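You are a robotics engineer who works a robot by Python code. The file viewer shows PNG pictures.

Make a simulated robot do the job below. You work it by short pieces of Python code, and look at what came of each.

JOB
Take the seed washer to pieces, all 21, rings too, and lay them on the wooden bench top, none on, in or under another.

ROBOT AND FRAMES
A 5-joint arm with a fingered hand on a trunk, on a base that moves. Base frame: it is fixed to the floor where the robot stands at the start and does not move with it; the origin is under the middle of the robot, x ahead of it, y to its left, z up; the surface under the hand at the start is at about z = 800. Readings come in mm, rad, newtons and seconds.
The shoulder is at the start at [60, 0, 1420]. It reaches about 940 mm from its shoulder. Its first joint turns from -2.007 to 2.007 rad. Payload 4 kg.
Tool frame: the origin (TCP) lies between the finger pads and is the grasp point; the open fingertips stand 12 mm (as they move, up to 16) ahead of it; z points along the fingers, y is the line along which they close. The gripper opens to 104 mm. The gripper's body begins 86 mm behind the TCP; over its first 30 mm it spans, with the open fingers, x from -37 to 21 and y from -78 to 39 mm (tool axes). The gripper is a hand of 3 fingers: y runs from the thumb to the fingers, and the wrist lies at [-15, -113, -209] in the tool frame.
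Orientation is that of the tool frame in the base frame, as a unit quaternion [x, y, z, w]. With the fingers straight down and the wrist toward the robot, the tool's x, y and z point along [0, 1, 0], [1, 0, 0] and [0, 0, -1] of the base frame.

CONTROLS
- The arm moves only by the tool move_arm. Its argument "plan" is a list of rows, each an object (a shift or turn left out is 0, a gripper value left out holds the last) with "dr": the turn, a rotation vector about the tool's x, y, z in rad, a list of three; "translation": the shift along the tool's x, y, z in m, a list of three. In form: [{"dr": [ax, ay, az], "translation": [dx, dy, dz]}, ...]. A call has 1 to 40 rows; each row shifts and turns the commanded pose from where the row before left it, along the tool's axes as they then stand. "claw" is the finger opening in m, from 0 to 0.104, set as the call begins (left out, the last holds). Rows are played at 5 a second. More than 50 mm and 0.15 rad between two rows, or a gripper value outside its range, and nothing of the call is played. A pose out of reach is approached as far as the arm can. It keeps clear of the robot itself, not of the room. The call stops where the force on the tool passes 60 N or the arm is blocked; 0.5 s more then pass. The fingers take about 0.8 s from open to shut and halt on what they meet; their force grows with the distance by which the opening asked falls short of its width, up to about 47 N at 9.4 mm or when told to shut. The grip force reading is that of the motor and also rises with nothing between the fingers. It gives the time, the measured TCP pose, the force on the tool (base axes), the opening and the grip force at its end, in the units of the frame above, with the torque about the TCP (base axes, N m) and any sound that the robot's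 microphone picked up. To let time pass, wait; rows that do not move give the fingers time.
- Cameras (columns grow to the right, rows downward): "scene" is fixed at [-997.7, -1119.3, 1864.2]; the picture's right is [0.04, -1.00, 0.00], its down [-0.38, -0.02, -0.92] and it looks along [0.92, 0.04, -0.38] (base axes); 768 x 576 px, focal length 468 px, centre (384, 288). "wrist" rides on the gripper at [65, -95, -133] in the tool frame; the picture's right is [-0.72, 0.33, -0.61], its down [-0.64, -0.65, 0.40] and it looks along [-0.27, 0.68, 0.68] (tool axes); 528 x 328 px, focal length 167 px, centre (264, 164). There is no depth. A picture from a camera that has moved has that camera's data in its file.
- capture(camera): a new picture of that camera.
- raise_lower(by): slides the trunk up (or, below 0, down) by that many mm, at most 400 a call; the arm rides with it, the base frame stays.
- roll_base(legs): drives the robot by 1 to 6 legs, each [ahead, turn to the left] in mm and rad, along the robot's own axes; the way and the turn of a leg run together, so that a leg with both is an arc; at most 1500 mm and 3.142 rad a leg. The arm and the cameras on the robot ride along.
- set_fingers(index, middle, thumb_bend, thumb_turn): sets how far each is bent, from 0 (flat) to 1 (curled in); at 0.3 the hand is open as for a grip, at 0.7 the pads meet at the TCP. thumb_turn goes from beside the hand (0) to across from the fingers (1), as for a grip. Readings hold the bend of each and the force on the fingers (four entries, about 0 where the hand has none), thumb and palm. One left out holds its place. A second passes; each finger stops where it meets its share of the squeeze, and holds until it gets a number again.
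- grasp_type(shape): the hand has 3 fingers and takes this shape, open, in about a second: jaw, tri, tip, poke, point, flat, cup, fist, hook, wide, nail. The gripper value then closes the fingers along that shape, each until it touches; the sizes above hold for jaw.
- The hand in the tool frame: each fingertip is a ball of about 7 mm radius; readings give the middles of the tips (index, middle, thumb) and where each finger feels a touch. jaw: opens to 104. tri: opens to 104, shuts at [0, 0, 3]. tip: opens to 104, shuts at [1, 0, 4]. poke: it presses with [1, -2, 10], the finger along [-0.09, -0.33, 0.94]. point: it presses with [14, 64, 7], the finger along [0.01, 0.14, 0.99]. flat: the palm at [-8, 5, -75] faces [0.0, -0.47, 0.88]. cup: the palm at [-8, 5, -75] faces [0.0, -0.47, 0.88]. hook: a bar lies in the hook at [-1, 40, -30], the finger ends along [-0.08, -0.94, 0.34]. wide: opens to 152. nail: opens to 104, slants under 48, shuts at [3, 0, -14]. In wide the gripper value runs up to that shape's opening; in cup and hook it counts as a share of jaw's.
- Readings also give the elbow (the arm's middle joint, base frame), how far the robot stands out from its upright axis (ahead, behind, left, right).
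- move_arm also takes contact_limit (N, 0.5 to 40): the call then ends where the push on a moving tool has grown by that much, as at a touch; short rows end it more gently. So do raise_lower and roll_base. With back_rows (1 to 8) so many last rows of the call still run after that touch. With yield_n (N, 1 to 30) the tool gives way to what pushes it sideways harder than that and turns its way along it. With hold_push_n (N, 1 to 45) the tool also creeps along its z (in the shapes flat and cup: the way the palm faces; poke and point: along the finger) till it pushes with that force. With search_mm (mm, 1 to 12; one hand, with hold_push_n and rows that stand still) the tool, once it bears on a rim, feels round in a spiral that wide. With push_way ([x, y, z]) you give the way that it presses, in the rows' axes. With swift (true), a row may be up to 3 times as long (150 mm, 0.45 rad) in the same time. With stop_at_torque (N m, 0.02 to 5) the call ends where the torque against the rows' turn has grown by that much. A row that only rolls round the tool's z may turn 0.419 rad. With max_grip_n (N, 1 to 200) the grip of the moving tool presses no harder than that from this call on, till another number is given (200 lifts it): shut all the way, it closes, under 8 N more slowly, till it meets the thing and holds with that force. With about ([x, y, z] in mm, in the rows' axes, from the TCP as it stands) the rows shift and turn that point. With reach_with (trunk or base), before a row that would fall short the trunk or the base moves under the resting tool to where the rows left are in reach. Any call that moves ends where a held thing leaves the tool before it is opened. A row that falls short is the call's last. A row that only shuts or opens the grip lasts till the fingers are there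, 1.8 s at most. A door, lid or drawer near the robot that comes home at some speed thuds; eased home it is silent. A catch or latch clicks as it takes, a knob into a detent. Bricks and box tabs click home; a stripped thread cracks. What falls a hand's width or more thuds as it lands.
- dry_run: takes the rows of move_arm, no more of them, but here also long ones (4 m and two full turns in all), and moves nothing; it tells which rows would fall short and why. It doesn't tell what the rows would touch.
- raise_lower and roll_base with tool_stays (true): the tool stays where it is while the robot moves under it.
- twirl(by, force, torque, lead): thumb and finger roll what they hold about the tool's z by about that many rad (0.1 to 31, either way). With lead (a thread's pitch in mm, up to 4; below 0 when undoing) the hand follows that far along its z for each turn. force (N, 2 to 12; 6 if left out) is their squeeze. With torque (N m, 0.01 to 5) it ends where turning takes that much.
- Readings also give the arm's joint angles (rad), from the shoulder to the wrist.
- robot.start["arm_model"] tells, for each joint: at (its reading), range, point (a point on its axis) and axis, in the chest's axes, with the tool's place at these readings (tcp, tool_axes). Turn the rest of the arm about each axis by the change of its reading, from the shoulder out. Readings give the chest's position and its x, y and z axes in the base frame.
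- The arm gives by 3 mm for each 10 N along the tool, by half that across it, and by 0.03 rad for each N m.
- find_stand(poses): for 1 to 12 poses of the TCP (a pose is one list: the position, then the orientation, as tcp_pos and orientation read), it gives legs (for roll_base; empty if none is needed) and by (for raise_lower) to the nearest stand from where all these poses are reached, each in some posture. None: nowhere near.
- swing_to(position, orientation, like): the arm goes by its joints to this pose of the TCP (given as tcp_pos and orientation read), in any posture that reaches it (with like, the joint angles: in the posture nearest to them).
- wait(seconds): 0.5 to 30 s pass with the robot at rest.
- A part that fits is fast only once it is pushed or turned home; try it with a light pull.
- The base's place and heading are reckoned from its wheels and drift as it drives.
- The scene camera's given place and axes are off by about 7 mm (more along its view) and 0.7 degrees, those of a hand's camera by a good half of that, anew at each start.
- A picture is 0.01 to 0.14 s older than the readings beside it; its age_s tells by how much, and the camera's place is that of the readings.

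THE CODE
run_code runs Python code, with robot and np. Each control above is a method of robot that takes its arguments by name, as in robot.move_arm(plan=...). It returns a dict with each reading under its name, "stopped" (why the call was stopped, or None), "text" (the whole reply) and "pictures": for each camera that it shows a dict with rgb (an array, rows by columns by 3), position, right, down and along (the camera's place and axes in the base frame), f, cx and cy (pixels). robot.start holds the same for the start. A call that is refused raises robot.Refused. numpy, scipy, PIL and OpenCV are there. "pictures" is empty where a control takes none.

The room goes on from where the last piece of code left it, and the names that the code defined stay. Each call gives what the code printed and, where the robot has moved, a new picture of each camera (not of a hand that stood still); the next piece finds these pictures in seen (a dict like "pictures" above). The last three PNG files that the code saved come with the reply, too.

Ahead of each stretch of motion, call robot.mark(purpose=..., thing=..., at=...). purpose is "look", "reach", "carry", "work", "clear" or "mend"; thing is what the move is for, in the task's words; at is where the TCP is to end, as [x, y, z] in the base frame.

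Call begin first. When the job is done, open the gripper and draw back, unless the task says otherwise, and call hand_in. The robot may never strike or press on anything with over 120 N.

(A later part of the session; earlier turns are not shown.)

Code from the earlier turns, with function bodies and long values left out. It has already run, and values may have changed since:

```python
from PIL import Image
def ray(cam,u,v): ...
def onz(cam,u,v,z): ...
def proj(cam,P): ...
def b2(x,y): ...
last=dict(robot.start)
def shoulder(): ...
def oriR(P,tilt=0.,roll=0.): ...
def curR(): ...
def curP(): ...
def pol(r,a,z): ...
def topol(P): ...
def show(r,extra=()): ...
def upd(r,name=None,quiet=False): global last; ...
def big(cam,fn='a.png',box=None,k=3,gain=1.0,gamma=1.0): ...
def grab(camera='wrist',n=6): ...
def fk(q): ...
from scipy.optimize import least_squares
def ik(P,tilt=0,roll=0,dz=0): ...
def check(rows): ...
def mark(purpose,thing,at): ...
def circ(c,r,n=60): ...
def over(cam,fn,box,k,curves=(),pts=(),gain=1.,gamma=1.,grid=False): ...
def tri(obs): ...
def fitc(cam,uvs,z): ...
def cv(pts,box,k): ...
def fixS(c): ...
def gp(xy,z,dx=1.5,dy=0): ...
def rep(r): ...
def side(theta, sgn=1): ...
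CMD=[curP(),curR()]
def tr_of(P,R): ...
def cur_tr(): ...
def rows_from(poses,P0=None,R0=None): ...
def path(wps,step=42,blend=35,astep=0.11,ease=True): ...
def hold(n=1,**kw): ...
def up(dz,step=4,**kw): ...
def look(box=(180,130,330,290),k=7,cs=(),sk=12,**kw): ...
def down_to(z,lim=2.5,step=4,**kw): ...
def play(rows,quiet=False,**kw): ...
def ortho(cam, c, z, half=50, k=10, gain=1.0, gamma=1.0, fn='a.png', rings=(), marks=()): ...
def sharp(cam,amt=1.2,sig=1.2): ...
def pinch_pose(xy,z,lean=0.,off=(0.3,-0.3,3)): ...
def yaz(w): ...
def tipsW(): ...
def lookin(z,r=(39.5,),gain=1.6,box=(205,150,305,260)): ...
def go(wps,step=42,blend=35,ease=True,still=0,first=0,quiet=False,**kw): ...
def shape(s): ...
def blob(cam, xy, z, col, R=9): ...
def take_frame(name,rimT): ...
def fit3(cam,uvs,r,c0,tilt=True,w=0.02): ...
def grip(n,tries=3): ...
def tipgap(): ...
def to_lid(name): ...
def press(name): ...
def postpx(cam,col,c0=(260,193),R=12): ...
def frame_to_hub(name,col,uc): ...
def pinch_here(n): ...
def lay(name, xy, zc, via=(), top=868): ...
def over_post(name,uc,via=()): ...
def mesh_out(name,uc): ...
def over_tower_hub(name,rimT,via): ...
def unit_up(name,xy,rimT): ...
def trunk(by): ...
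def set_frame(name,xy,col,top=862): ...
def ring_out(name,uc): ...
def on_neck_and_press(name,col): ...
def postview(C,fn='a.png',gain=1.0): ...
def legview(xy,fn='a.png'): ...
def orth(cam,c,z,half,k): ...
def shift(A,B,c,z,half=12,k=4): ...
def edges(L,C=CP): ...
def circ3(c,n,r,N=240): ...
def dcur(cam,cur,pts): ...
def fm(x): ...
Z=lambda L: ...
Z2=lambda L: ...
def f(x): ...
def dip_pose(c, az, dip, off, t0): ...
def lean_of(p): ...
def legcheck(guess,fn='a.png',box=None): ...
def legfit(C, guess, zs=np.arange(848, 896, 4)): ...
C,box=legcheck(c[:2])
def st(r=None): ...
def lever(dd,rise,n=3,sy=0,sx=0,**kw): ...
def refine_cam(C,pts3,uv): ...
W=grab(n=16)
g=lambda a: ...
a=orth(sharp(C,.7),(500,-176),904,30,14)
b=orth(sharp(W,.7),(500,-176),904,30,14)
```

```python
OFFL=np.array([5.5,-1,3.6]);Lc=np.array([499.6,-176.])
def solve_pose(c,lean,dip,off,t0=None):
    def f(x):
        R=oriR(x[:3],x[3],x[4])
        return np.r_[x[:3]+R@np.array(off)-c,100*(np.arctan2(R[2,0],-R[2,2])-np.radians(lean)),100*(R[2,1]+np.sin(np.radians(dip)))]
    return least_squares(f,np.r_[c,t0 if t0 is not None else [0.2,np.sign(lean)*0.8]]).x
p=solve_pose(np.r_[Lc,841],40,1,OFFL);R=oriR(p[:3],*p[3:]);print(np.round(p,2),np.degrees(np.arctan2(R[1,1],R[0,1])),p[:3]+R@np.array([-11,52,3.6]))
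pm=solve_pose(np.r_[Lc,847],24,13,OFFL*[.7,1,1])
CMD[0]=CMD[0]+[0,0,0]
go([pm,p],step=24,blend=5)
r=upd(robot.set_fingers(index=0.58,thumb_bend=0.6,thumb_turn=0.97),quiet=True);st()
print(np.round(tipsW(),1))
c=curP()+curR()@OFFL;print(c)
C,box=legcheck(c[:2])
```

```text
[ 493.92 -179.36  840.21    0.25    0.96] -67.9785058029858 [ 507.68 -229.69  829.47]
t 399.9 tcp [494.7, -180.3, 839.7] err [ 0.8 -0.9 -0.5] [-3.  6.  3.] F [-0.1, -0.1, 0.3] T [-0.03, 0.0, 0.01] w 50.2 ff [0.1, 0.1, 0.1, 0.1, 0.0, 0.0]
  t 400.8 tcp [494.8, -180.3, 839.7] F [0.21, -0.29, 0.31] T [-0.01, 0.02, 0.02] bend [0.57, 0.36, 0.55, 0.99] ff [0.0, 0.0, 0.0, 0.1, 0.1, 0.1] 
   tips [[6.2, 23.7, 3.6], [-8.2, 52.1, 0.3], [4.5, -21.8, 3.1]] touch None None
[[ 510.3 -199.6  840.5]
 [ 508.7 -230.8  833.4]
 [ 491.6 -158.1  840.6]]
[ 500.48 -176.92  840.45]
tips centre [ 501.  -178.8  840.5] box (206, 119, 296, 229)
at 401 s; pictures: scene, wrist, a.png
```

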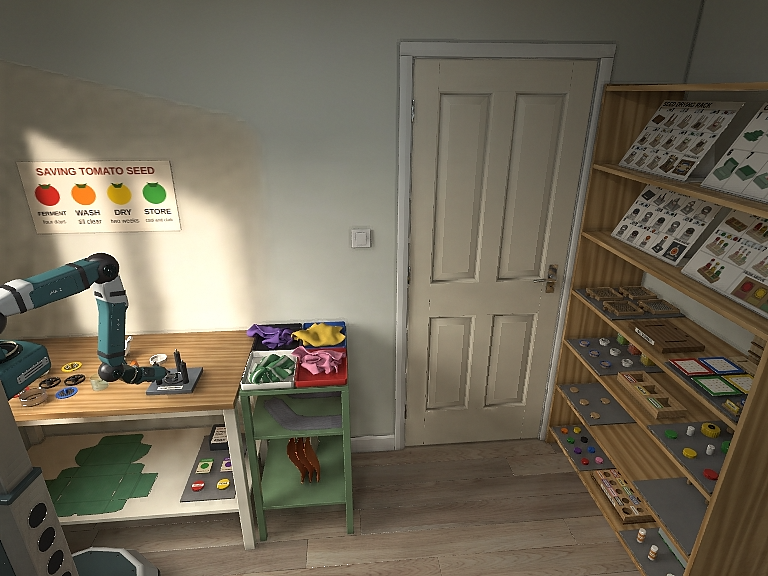

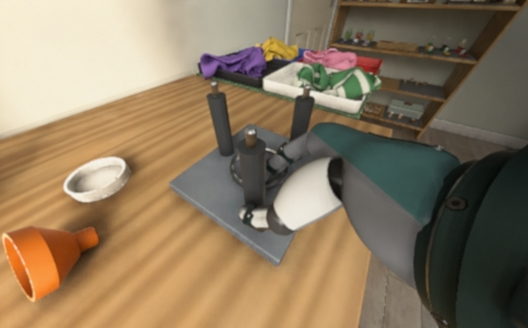

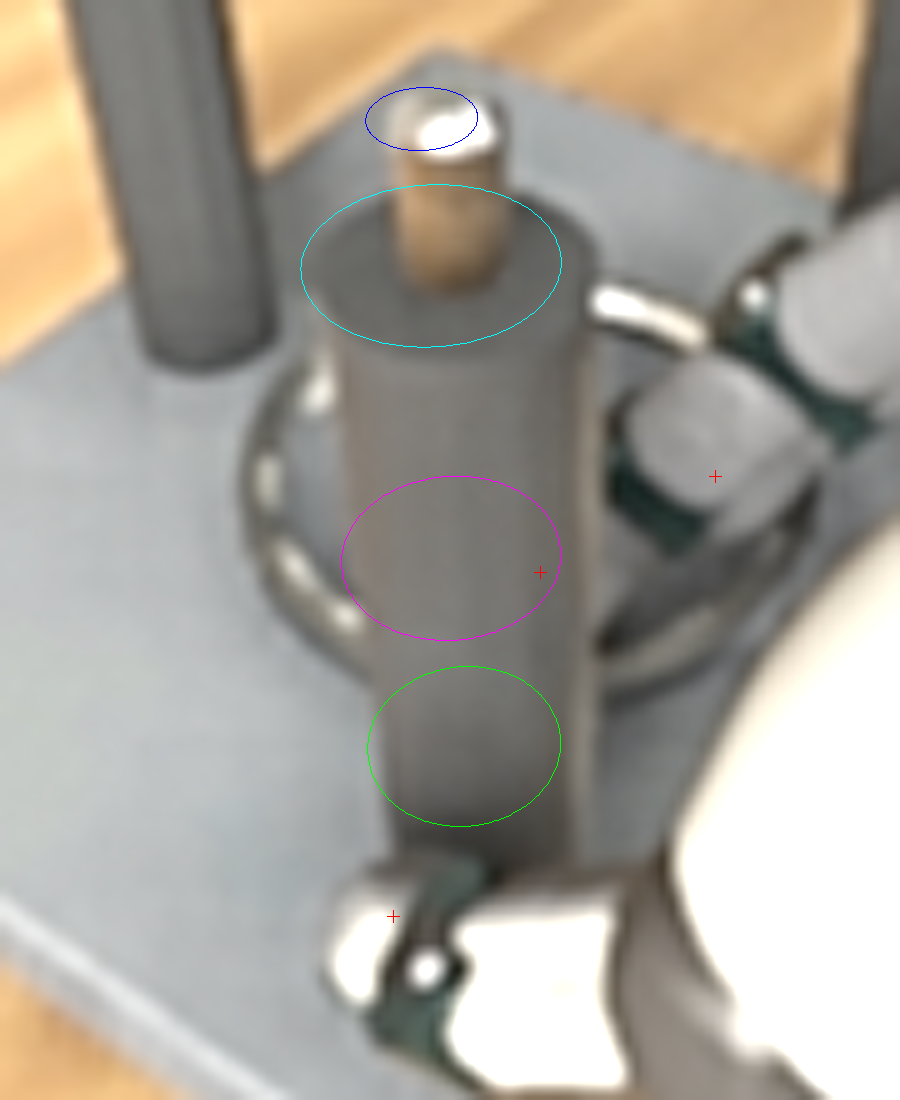

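```python
mark('work','leg',[493,-180,845])
lever(0,-4,n=1,sx=-1.9,sy=-0.3,still=0,max_grip_n=44)
down_to(CMD[0][2]-12,lim=9,step=4);st()
print(np.round(tipsW(),1))
c=curP()+curR()@OFFL
C,box=legcheck(c[:2])
```

```text
!! touch: [-, [-13.8, 52.1, 0.1], -]
dip 1.0 lean 39.7
  t 401.4 tcp [492.0, -179.5, 836.4] F [0.0, 0.4, 0.8] T [-0.03, 0.0, 0.05] bend [0.57, 0.36, 0.55, 0.99] ff [0.0, 0.5, 0.0, 0.0, 0.0, 0.0] 
   tips [[6.2, 23.7, 3.6], [-8.2, 52.1, 0.3], [4.5, -21.8, 3.1]] touch [None, [-13.8, 52.1, 0.1], None] None
t 402.6 tcp [490.8, -181.8, 832.6] err [-1.2 -2.   0. ] [-15.  -8.   3.] F [0.7, 1.7, 4.0] T [-0.19, -0.05, 0.03] w 31.1 ff [0.1, 3.9, 0.0, 0.0, 0.0, 0.0]
  !! touch: [-, [-11.0, 52.3, 4.8], -]
  !! stopped in row 3: the force on the tool changed by as much as was asked; the commanded pose now lies on the row's line, as far along as the tool got
  t 402.6 tcp [490.8, -181.8, 832.6] F [0.7, 1.7, 4.0] T [-0.19, -0.05, 0.03] bend [0.57, 0.37, 0.55, 0.99] ff [0.1, 3.9, 0.0, 0.0, 0.0, 0.0] 
   tips [[6.0, 23.8, 5.0], [-7.8, 51.0, -0.5], [4.5, -21.8, 3.1]] touch [None, [-11.0, 52.3, 4.8], None] None
[[ 507.  -200.9  832.6]
 [ 504.2 -231.4  827.9]
 [ 487.6 -159.6  833.1]]
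tips centre [ 497.3 -180.2  832.8] box (206, 114, 296, 224)
at 403 s; pictures: scene, wrist, a.png
```

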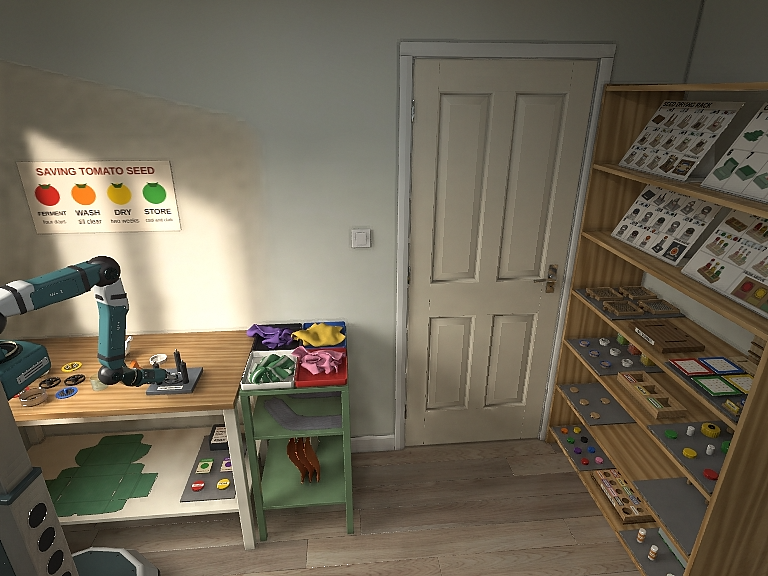

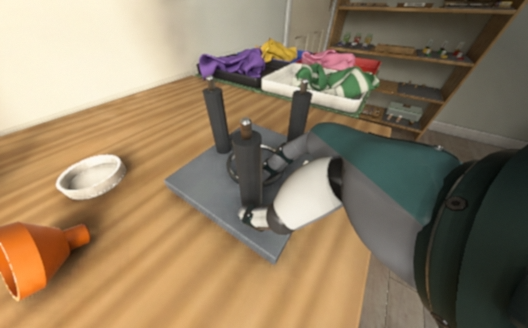

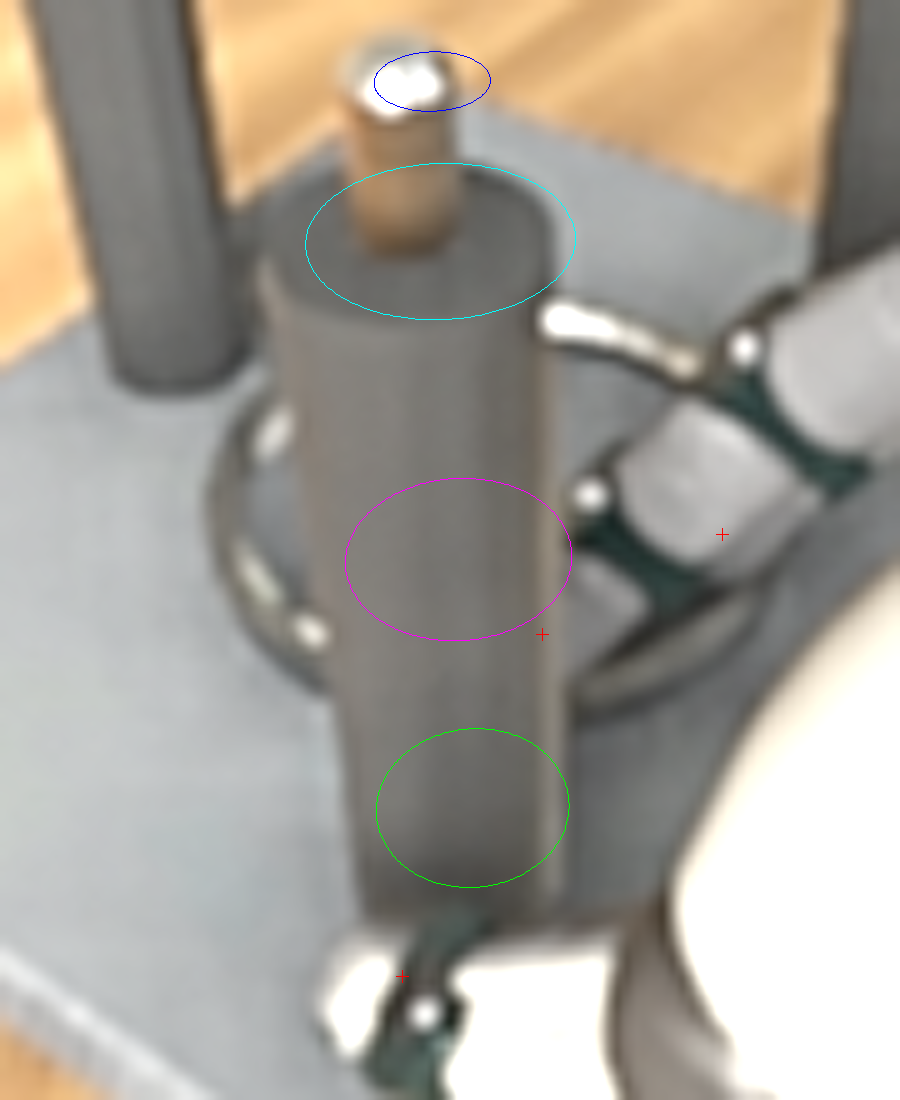

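```python
lever(0,-2.5,n=1,sx=1.3,still=0)
r=upd(robot.set_fingers(index=0.8,middle=0.35,thumb_bend=0.68,thumb_turn=0.97),quiet=True);st()
print(np.round(tipsW(),1))
```

```text
!! touch: [-, [-11.1, 52.4, 6.3], -]
dip 1.0 lean 39.8
  t 403.1 tcp [490.9, -181.5, 832.2] F [0.1, 0.9, 6.3] T [-0.29, -0.06, 0.0] bend [0.57, 0.37, 0.55, 0.99] ff [0.0, 6.7, 0.0, 0.0, 0.1, 0.1] 
   tips [[6.0, 23.4, 3.4], [-7.0, 51.9, -0.6], [4.5, -21.8, 3.1]] touch [None, [-11.1, 52.4, 6.3], None] None
  t 404.5 tcp [492.1, -179.5, 831.3] F [-0.27, -0.22, 7.07] T [-0.28, -0.12, 0.15] bend [0.66, 0.36, 0.68, 1.0] ff [17.9, 7.6, 0.0, 0.1, 22.0, 0.1] 
   tips [[6.6, 13.8, 3.0], [-8.3, 53.9, -1.8], [1.9, -15.5, 4.5]] touch [[7.1, 9.9, 3.0], [-12.5, 52.6, 2.9], [3.1, -11.0, 5.0]] None
[[ 503.8 -189.6  833.2]
 [ 505.7 -232.2  827.3]
 [ 490.2 -163.5  829.1]]
at 404 s; pictures: scene, wrist
```

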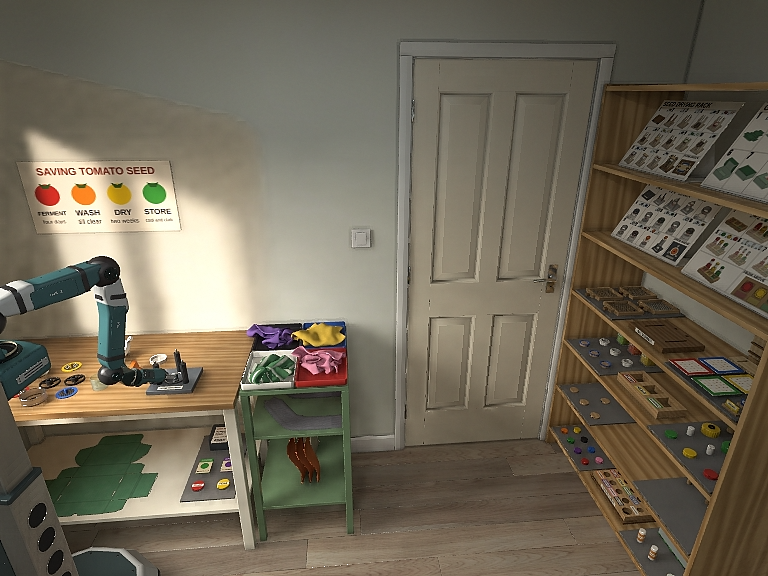

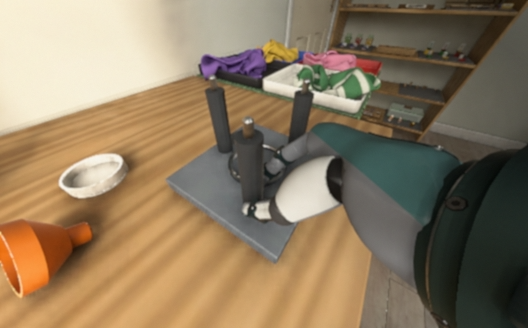

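```python
lever(4,5.5,n=3)
print(np.round(tipsW(),1))
```

```text
!! mean force: [1.27, 3.87, -1.66]
  !! touch: [[5.5, 8.7, 3.1], [-11.6, 50.9, 4.1], [2.2, -11.4, 4.4]]
dip 5.0 lean 36.0
  t 405.5 tcp [491.5, -181.5, 834.8] F [1.27, 3.87, -1.66] T [-0.54, -0.16, 0.09] bend [0.67, 0.37, 0.68, 1.0] ff [14.1, 10.0, 0.0, 0.0, 21.9, 0.1] 
   tips [[5.7, 12.1, 3.1], [-7.1, 50.3, -2.6], [0.8, -15.7, 5.0]] touch [[5.5, 8.7, 3.1], [-11.6, 50.9, 4.1], [2.2, -11.4, 4.4]] None
[[ 502.1 -190.3  834.8]
 [ 503.8 -230.5  829.3]
 [ 488.8 -165.4  832.3]]
at 406 s; pictures: scene, wrist
```

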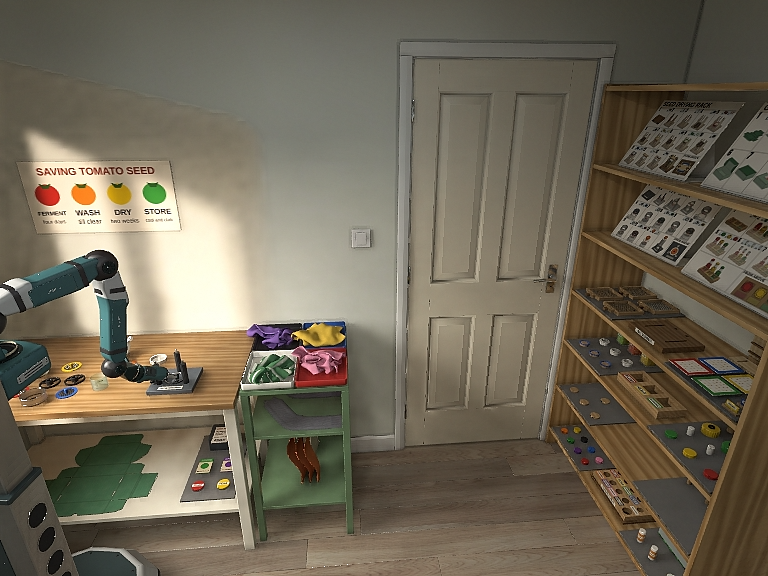

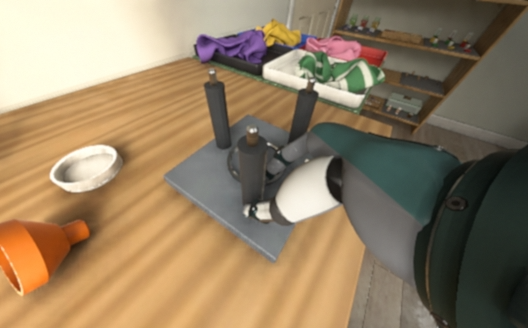

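```python
for k in range(2):
    lever(5,1.3,n=2,sy=-1.0,still=2)
    Tn=last['finger forces'][1]-last['mean force'][2];print('   T',round(Tn,1),np.round(tipsW(),1).tolist())
    if Tn<8: break
```

```text
!! mean force: [-3.21, 0.0, 5.27]
  !! touch: [[7.4, 8.9, 4.5], [-8.6, 52.8, 9.0], [6.3, -11.9, 4.4]]
dip 10.0 lean 31.0
  t 406.8 tcp [488.2, -182.1, 839.8] F [-3.21, 0.0, 5.27] T [-0.91, -0.37, 0.41] bend [0.67, 0.36, 0.66, 0.99] ff [15.7, 20.6, 0.1, 0.0, 17.6, 0.0] 
   tips [[5.7, 12.1, 3.1], [-5.1, 52.3, 0.8], [3.2, -15.3, 3.8]] touch [[7.4, 8.9, 4.5], [-8.6, 52.8, 9.0], [6.3, -11.9, 4.4]] None
   T 15.3 [[498.8, -190.7, 838.4], [504.4, -230.9, 829.1], [486.6, -166.1, 840.4]]
  !! mean force: [-3.53, -3.98, 7.1]
  !! touch: [[6.4, 9.4, 3.3], [-12.1, 55.4, 1.4], [3.5, -9.0, 3.2]]
dip 15.0 lean 25.5
  t 408.0 tcp [491.5, -180.5, 843.2] F [-3.53, -3.98, 7.1] T [-0.82, -0.26, 0.46] bend [0.66, 0.35, 0.68, 1.0] ff [16.3, 20.3, 0.0, 0.0, 17.9, 0.0] 
   tips [[5.8, 14.2, 2.7], [-7.9, 53.8, -2.2], [-0.1, -14.0, 3.9]] touch [[6.4, 9.4, 3.3], [-12.1, 55.4, 1.4], [3.5, -9.0, 3.2]] None
   T 13.2 [[502.8, -190.7, 839.8], [504.2, -231.4, 828.8], [487.3, -166.6, 843.1]]
at 408 s; pictures: scene, wrist
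```

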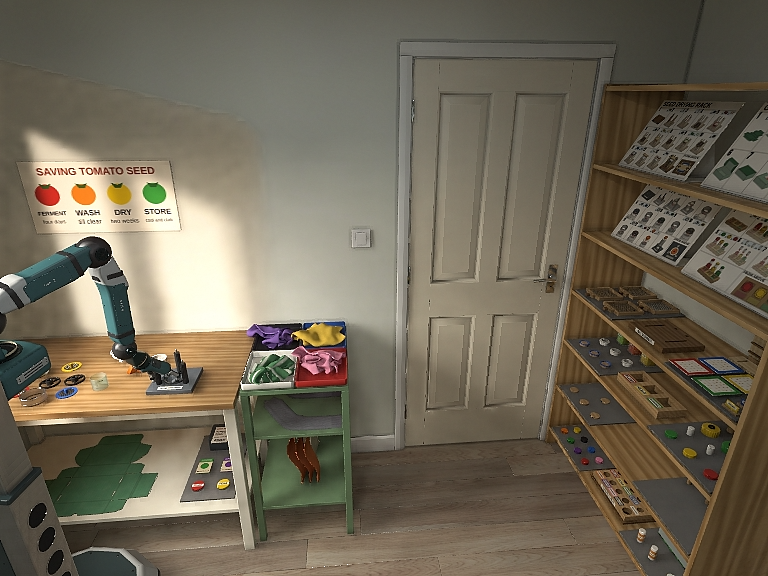

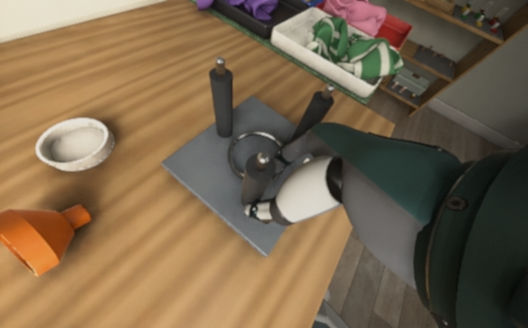

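```python
W=grab(n=16)
a=orth(sharp(C,.7),(530,-205),820,100,4.5);b=orth(sharp(W,.7),(530,-205),820,100,4.5)
Image.fromarray(np.hstack([g(a),g(b)])).save('o.png')
a=orth(sharp(C,.7),(498,-177),904,30,14);b=orth(sharp(W,.7),(498,-177),904,30,14)
Image.fromarray(np.hstack([g(a),g(b)])).save('o2.png')
over(sharp(W,.7),'w2.png',(225,140,305,230),12,gain=1.6,gamma=.8)
print(C['position'],W['position'])
```

```text
[ 421.3 -107.1  976.2] [ 469.6 -128.6 1009.6]
at 408 s; pictures: o.png, o2.png, w2.png
```

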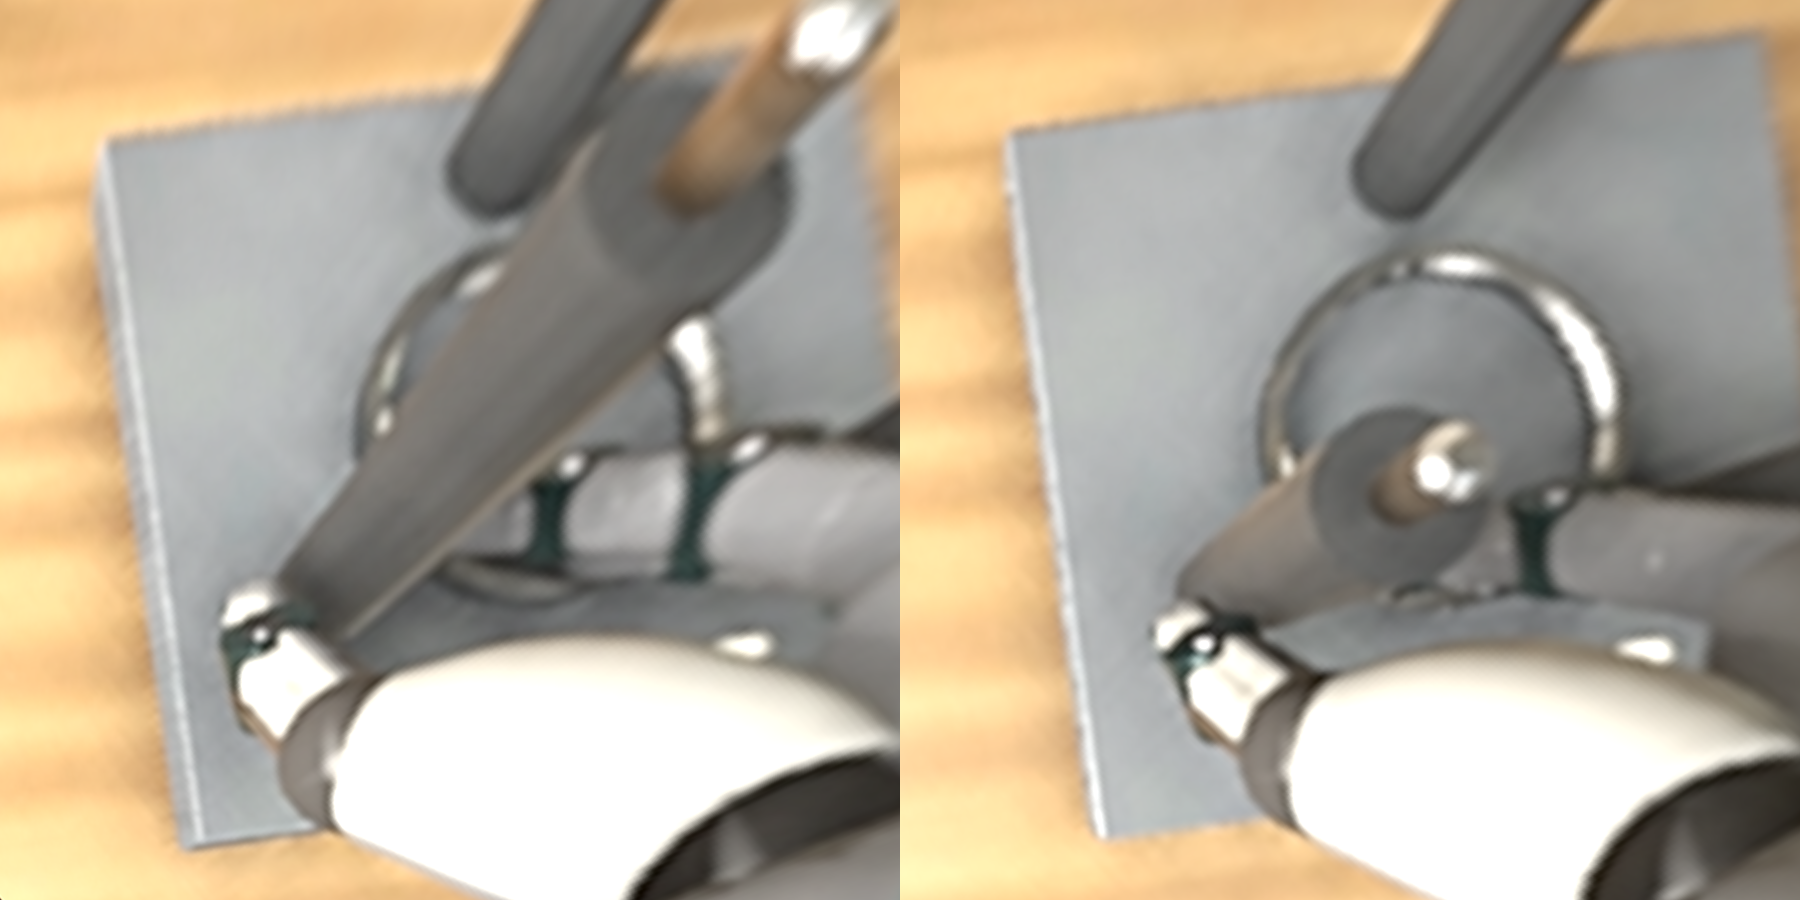

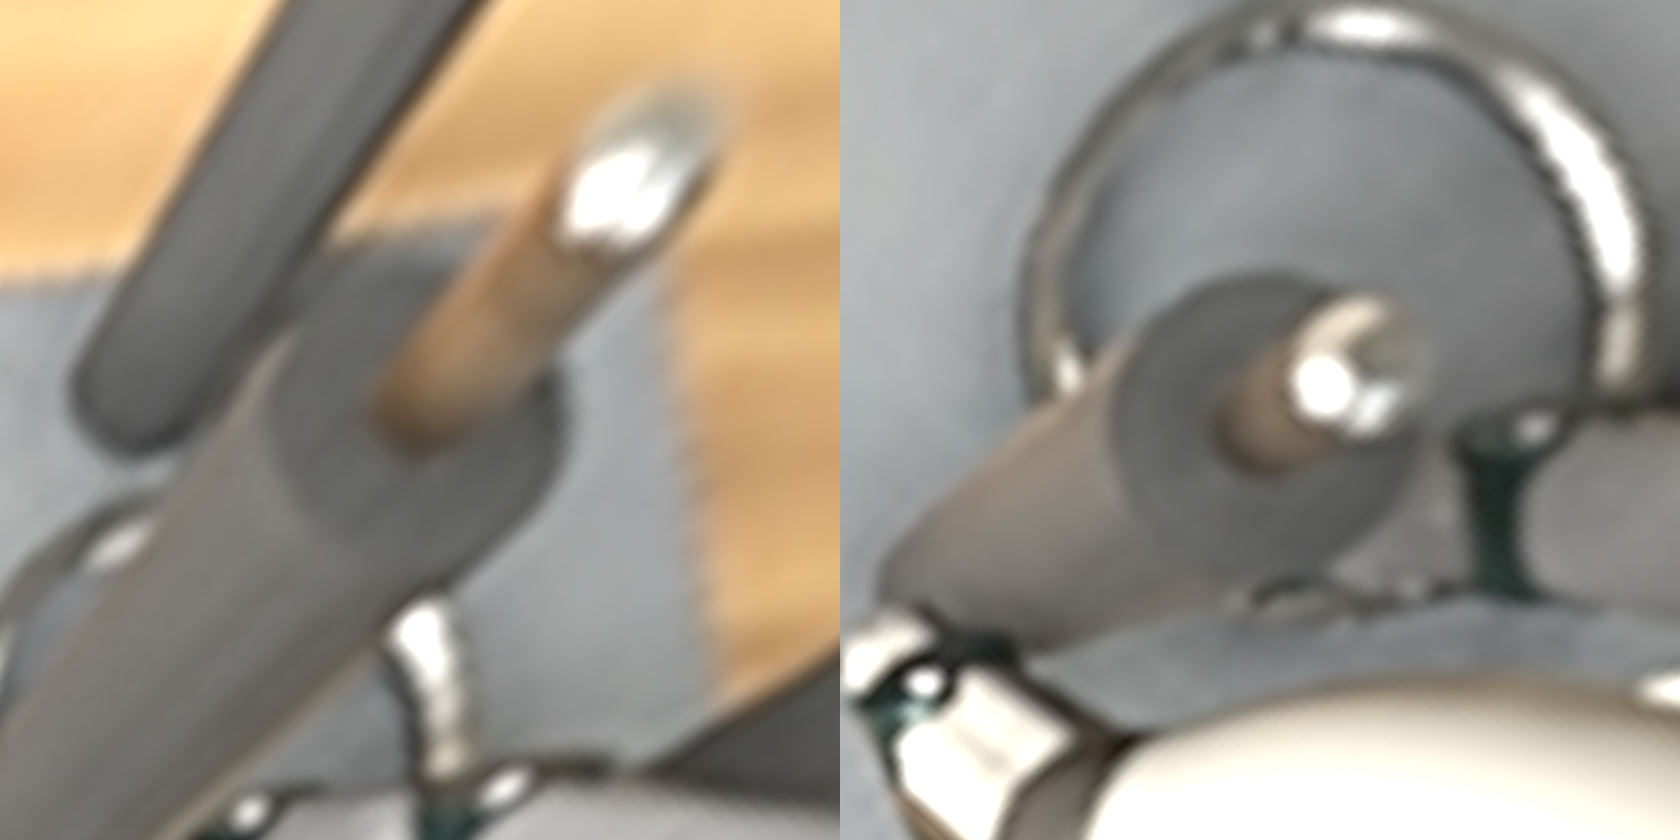

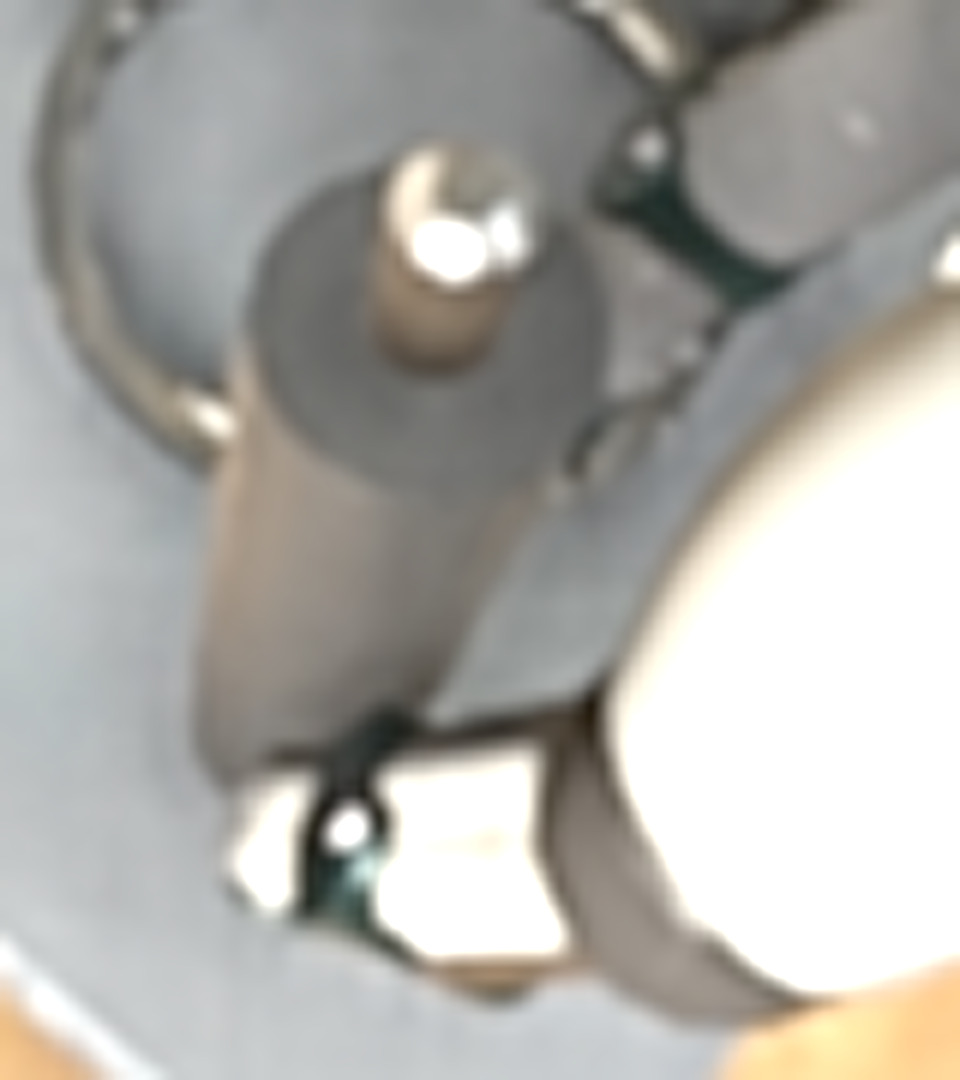

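```python
OFFT=np.array([0.4,-1.5,3.6]);Lc=np.array([498.5,-177.3])
mark('mend','leg',[498,-179,888])
pm=solve_pose(np.r_[Lc,860],30,6,OFFT);p=solve_pose(np.r_[Lc,885],35,0,OFFT)
go([pm,p],step=18,first=2,claw=0.036,max_grip_n=34)
print(last['shape'],last['fingertips'])
c=curP()+curR()@OFFT
C,box=legcheck(c[:2])
```

```text
t 410.9 tcp [495.2, -180.0, 888.6] err [-1.8 -0.3  0.9] [-2.  8.  2.] F [0.2, 0.1, -0.1] T [0.02, 0.02, -0.02] w 36.6 ff [0.1, 0.0, 0.1, 0.0, 0.0, 0.0]
tip [[0.0, 25.1, 3.8], [-9.0, -3.8, -46.4], [0.2, -26.4, 3.0]]
tips centre [ 496.7 -178.5  885.9] box (210, 151, 300, 261)
at 411 s; pictures: scene, wrist, a.png
```

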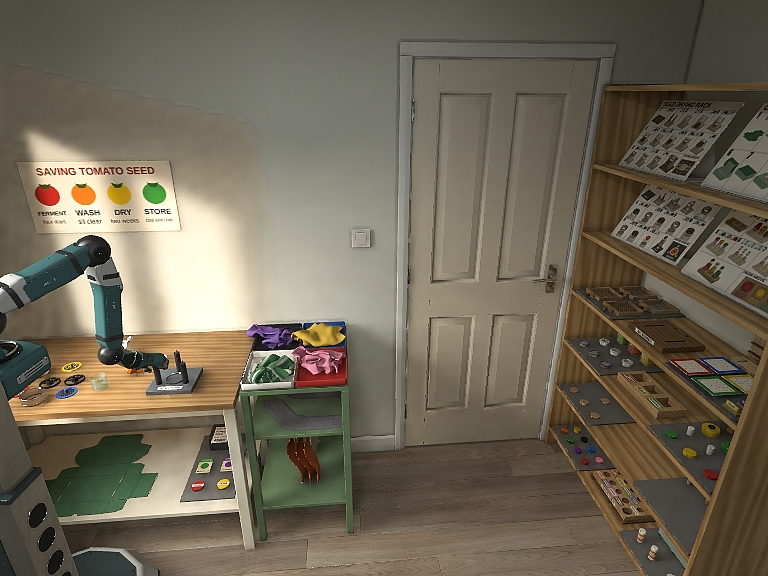

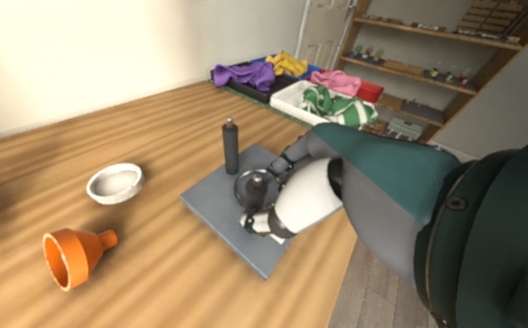

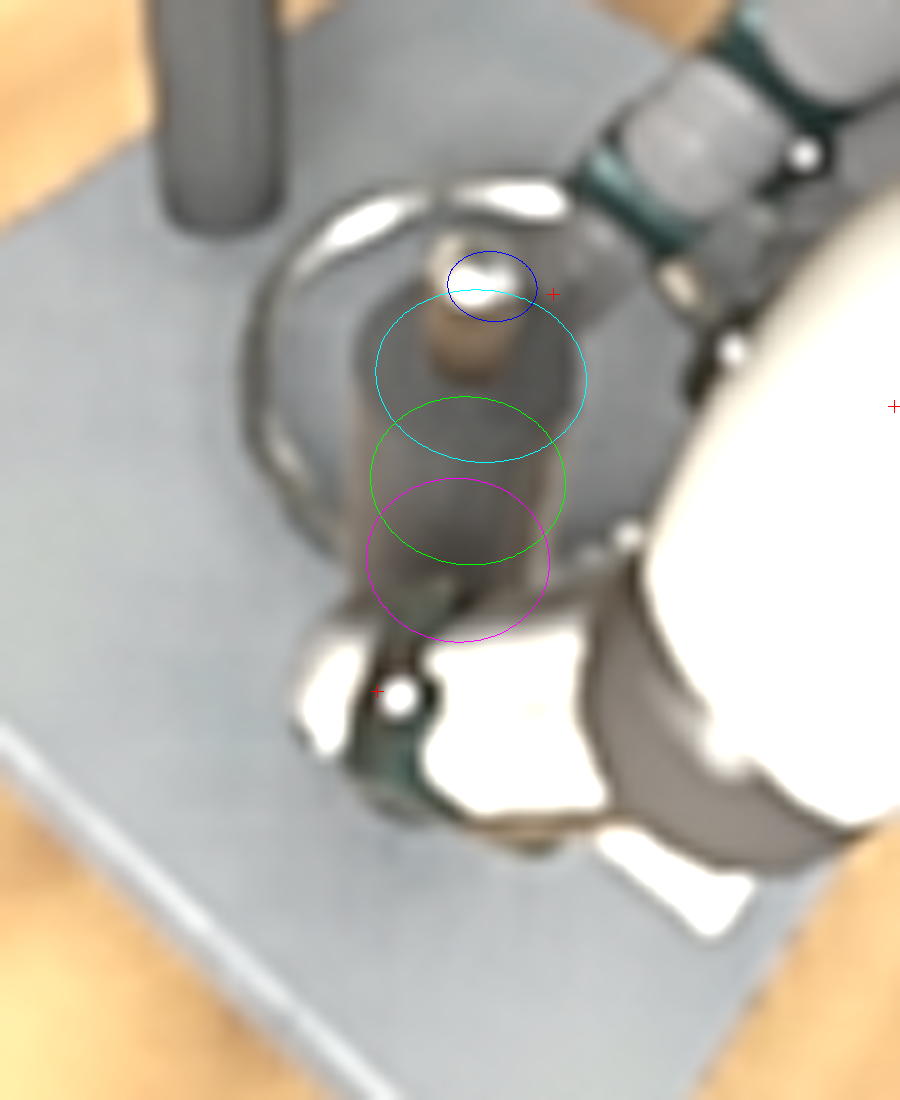

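```python
def twist(dl,rise=0,n=3,sx=0,sy=0,off=None,still=2,**kw):
    off=OFFT if off is None else off
    P,R=CMD;c=P+R@off;azr=np.arctan2(R[1,1],R[0,1]);l0=np.degrees(np.arctan2(R[2,0],-R[2,2]));t=cur_tr();ps=[]
    dv=np.array([sy*np.cos(azr)-sx*np.sin(azr),sy*np.sin(azr)+sx*np.cos(azr),rise])
    for k in range(1,n+1):
        p=solve_pose(c+dv*k/n,l0+dl*k/n,0,off,t);t=p[3:];ps.append((p[:3],oriR(p[:3],*t)))
    rows=rows_from(ps)+[{'translation':[0,0,0]}]*still;check(rows);play(rows,True,**kw);R=CMD[1];print('lean',round(l0+dl,1),'az',round(np.degrees(np.arctan2(R[1,1],R[0,1])),1));st()
mark('work','leg',[498,-179,891])
twist(0,n=1,sx=1.4,claw=0,max_grip_n=34,still=1)
ff=last['finger forces']
if min(ff[0],ff[4])<24: hold(3,quiet=True);st()
W0=grab(n=6)
twist(-14,rise=2.0,n=4)
W=grab(n=6)
a=orth(sharp(W0,.7),(530,-205),820,100,4.5);b=orth(sharp(W,.7),(530,-205),820,100,4.5)
Image.fromarray(np.hstack([g(a),g(b)])).save('o.png')
```

```text
lean 35.0 az -64.0
  t 411.8 tcp [496.8, -179.3, 887.5] F [-0.3, 0.6, 0.5] T [-0.01, 0.0, 0.05] bend [0.62, 0.93, 0.6, 1.0] ff [0.0, 0.1, 0.0, 0.0, 0.3, 0.0] 
   tips [[0.2, 17.5, 4.1], [-9.0, -3.8, -46.4], [-0.2, -20.9, 2.8]] touch None None
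  !! mean force: [0.31, -0.14, -0.12]
  !! touch: [[1.0, 7.2, 4.4], -, [0.6, -13.6, 2.4]]
  t 412.9 tcp [497.7, -179.7, 887.5] F [0.31, -0.14, -0.12] T [0.01, 0.01, -0.05] bend [0.67, 0.97, 0.61, 1.0] ff [31.3, 0.1, 0.0, 0.0, 32.4, 0.1] 
   tips [[1.1, 11.4, 3.7], [-8.9, -3.0, -52.8], [1.0, -18.9, 3.1]] touch [[1.0, 7.2, 4.4], None, [0.6, -13.6, 2.4]] None
  !! mean force: [-0.51, -1.01, -6.86]
  !! touch: [[1.7, 6.9, 3.7], -, [3.6, -15.3, 2.7]]
lean 21.0 az -51.5
  t 414.5 tcp [497.5, -181.9, 887.2] F [-0.51, -1.01, -6.86] T [-0.1, -0.14, -0.2] bend [0.67, 1.0, 0.61, 1.0] ff [32.2, 0.1, 0.0, 0.0, 31.4, 0.0] 
   tips [[1.0, 9.0, 4.6], [-8.3, -2.3, -58.0], [3.9, -18.6, 3.5]] touch [[1.7, 6.9, 3.7], None, [3.6, -15.3, 2.7]] None
at 415 s; pictures: scene, wrist, o.png
```

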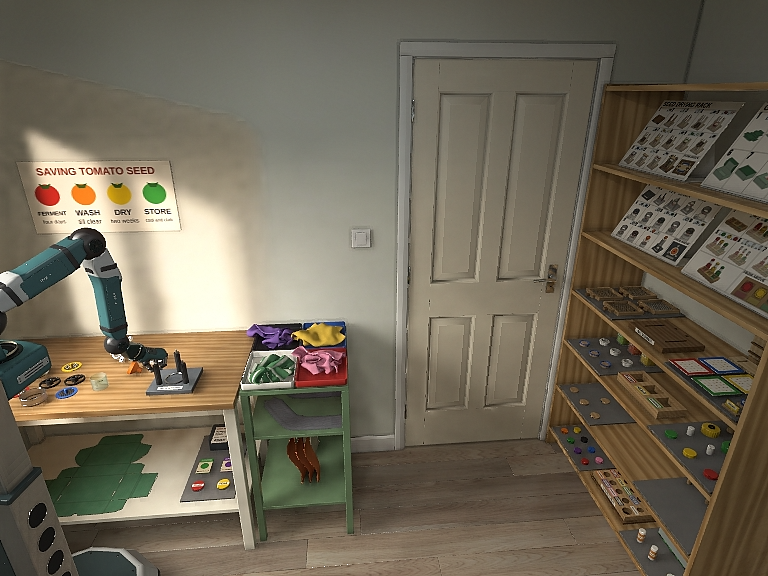

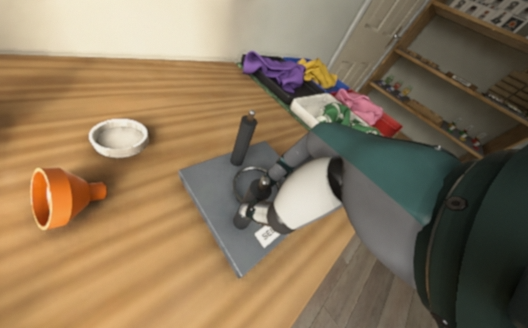

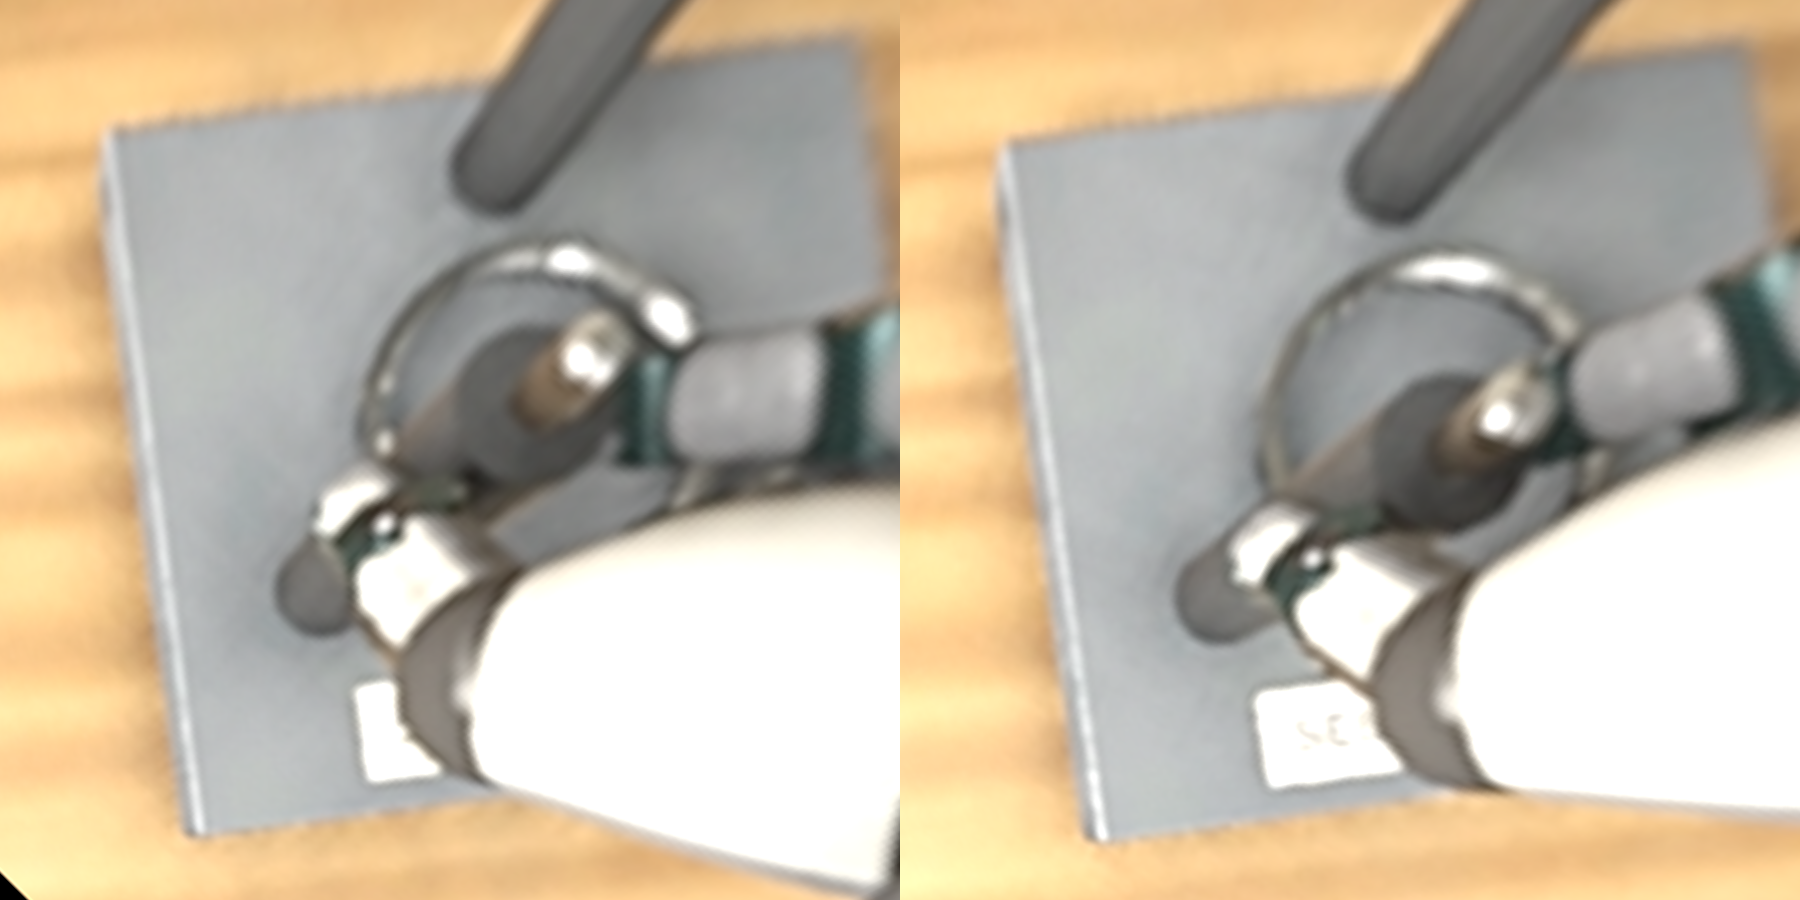

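```python
twist(-13,rise=-1.5,n=4)
W1=grab(n=6)
a=orth(sharp(W,.7),(530,-205),820,100,4.5);b=orth(sharp(W1,.7),(530,-205),820,100,4.5)
Image.fromarray(np.hstack([g(a),g(b)])).save('o.png')
```

```text
!! mean force: [0.1, 1.85, -1.96]
  !! touch: [[1.7, 6.9, 3.5], -, [1.0, -13.7, 1.4]]
lean 8.0 az -35.3
  t 416.2 tcp [499.8, -179.4, 887.8] F [0.1, 1.85, -1.96] T [-0.02, -0.19, -0.25] bend [0.67, 1.0, 0.61, 0.99] ff [30.5, 0.1, 0.1, 0.1, 33.4, 0.0] 
   tips [[1.0, 9.0, 4.6], [-8.3, -2.3, -58.0], [4.0, -18.1, 3.3]] touch [[1.7, 6.9, 3.5], None, [1.0, -13.7, 1.4]] None
at 416 s; pictures: scene, wrist, o.png
```

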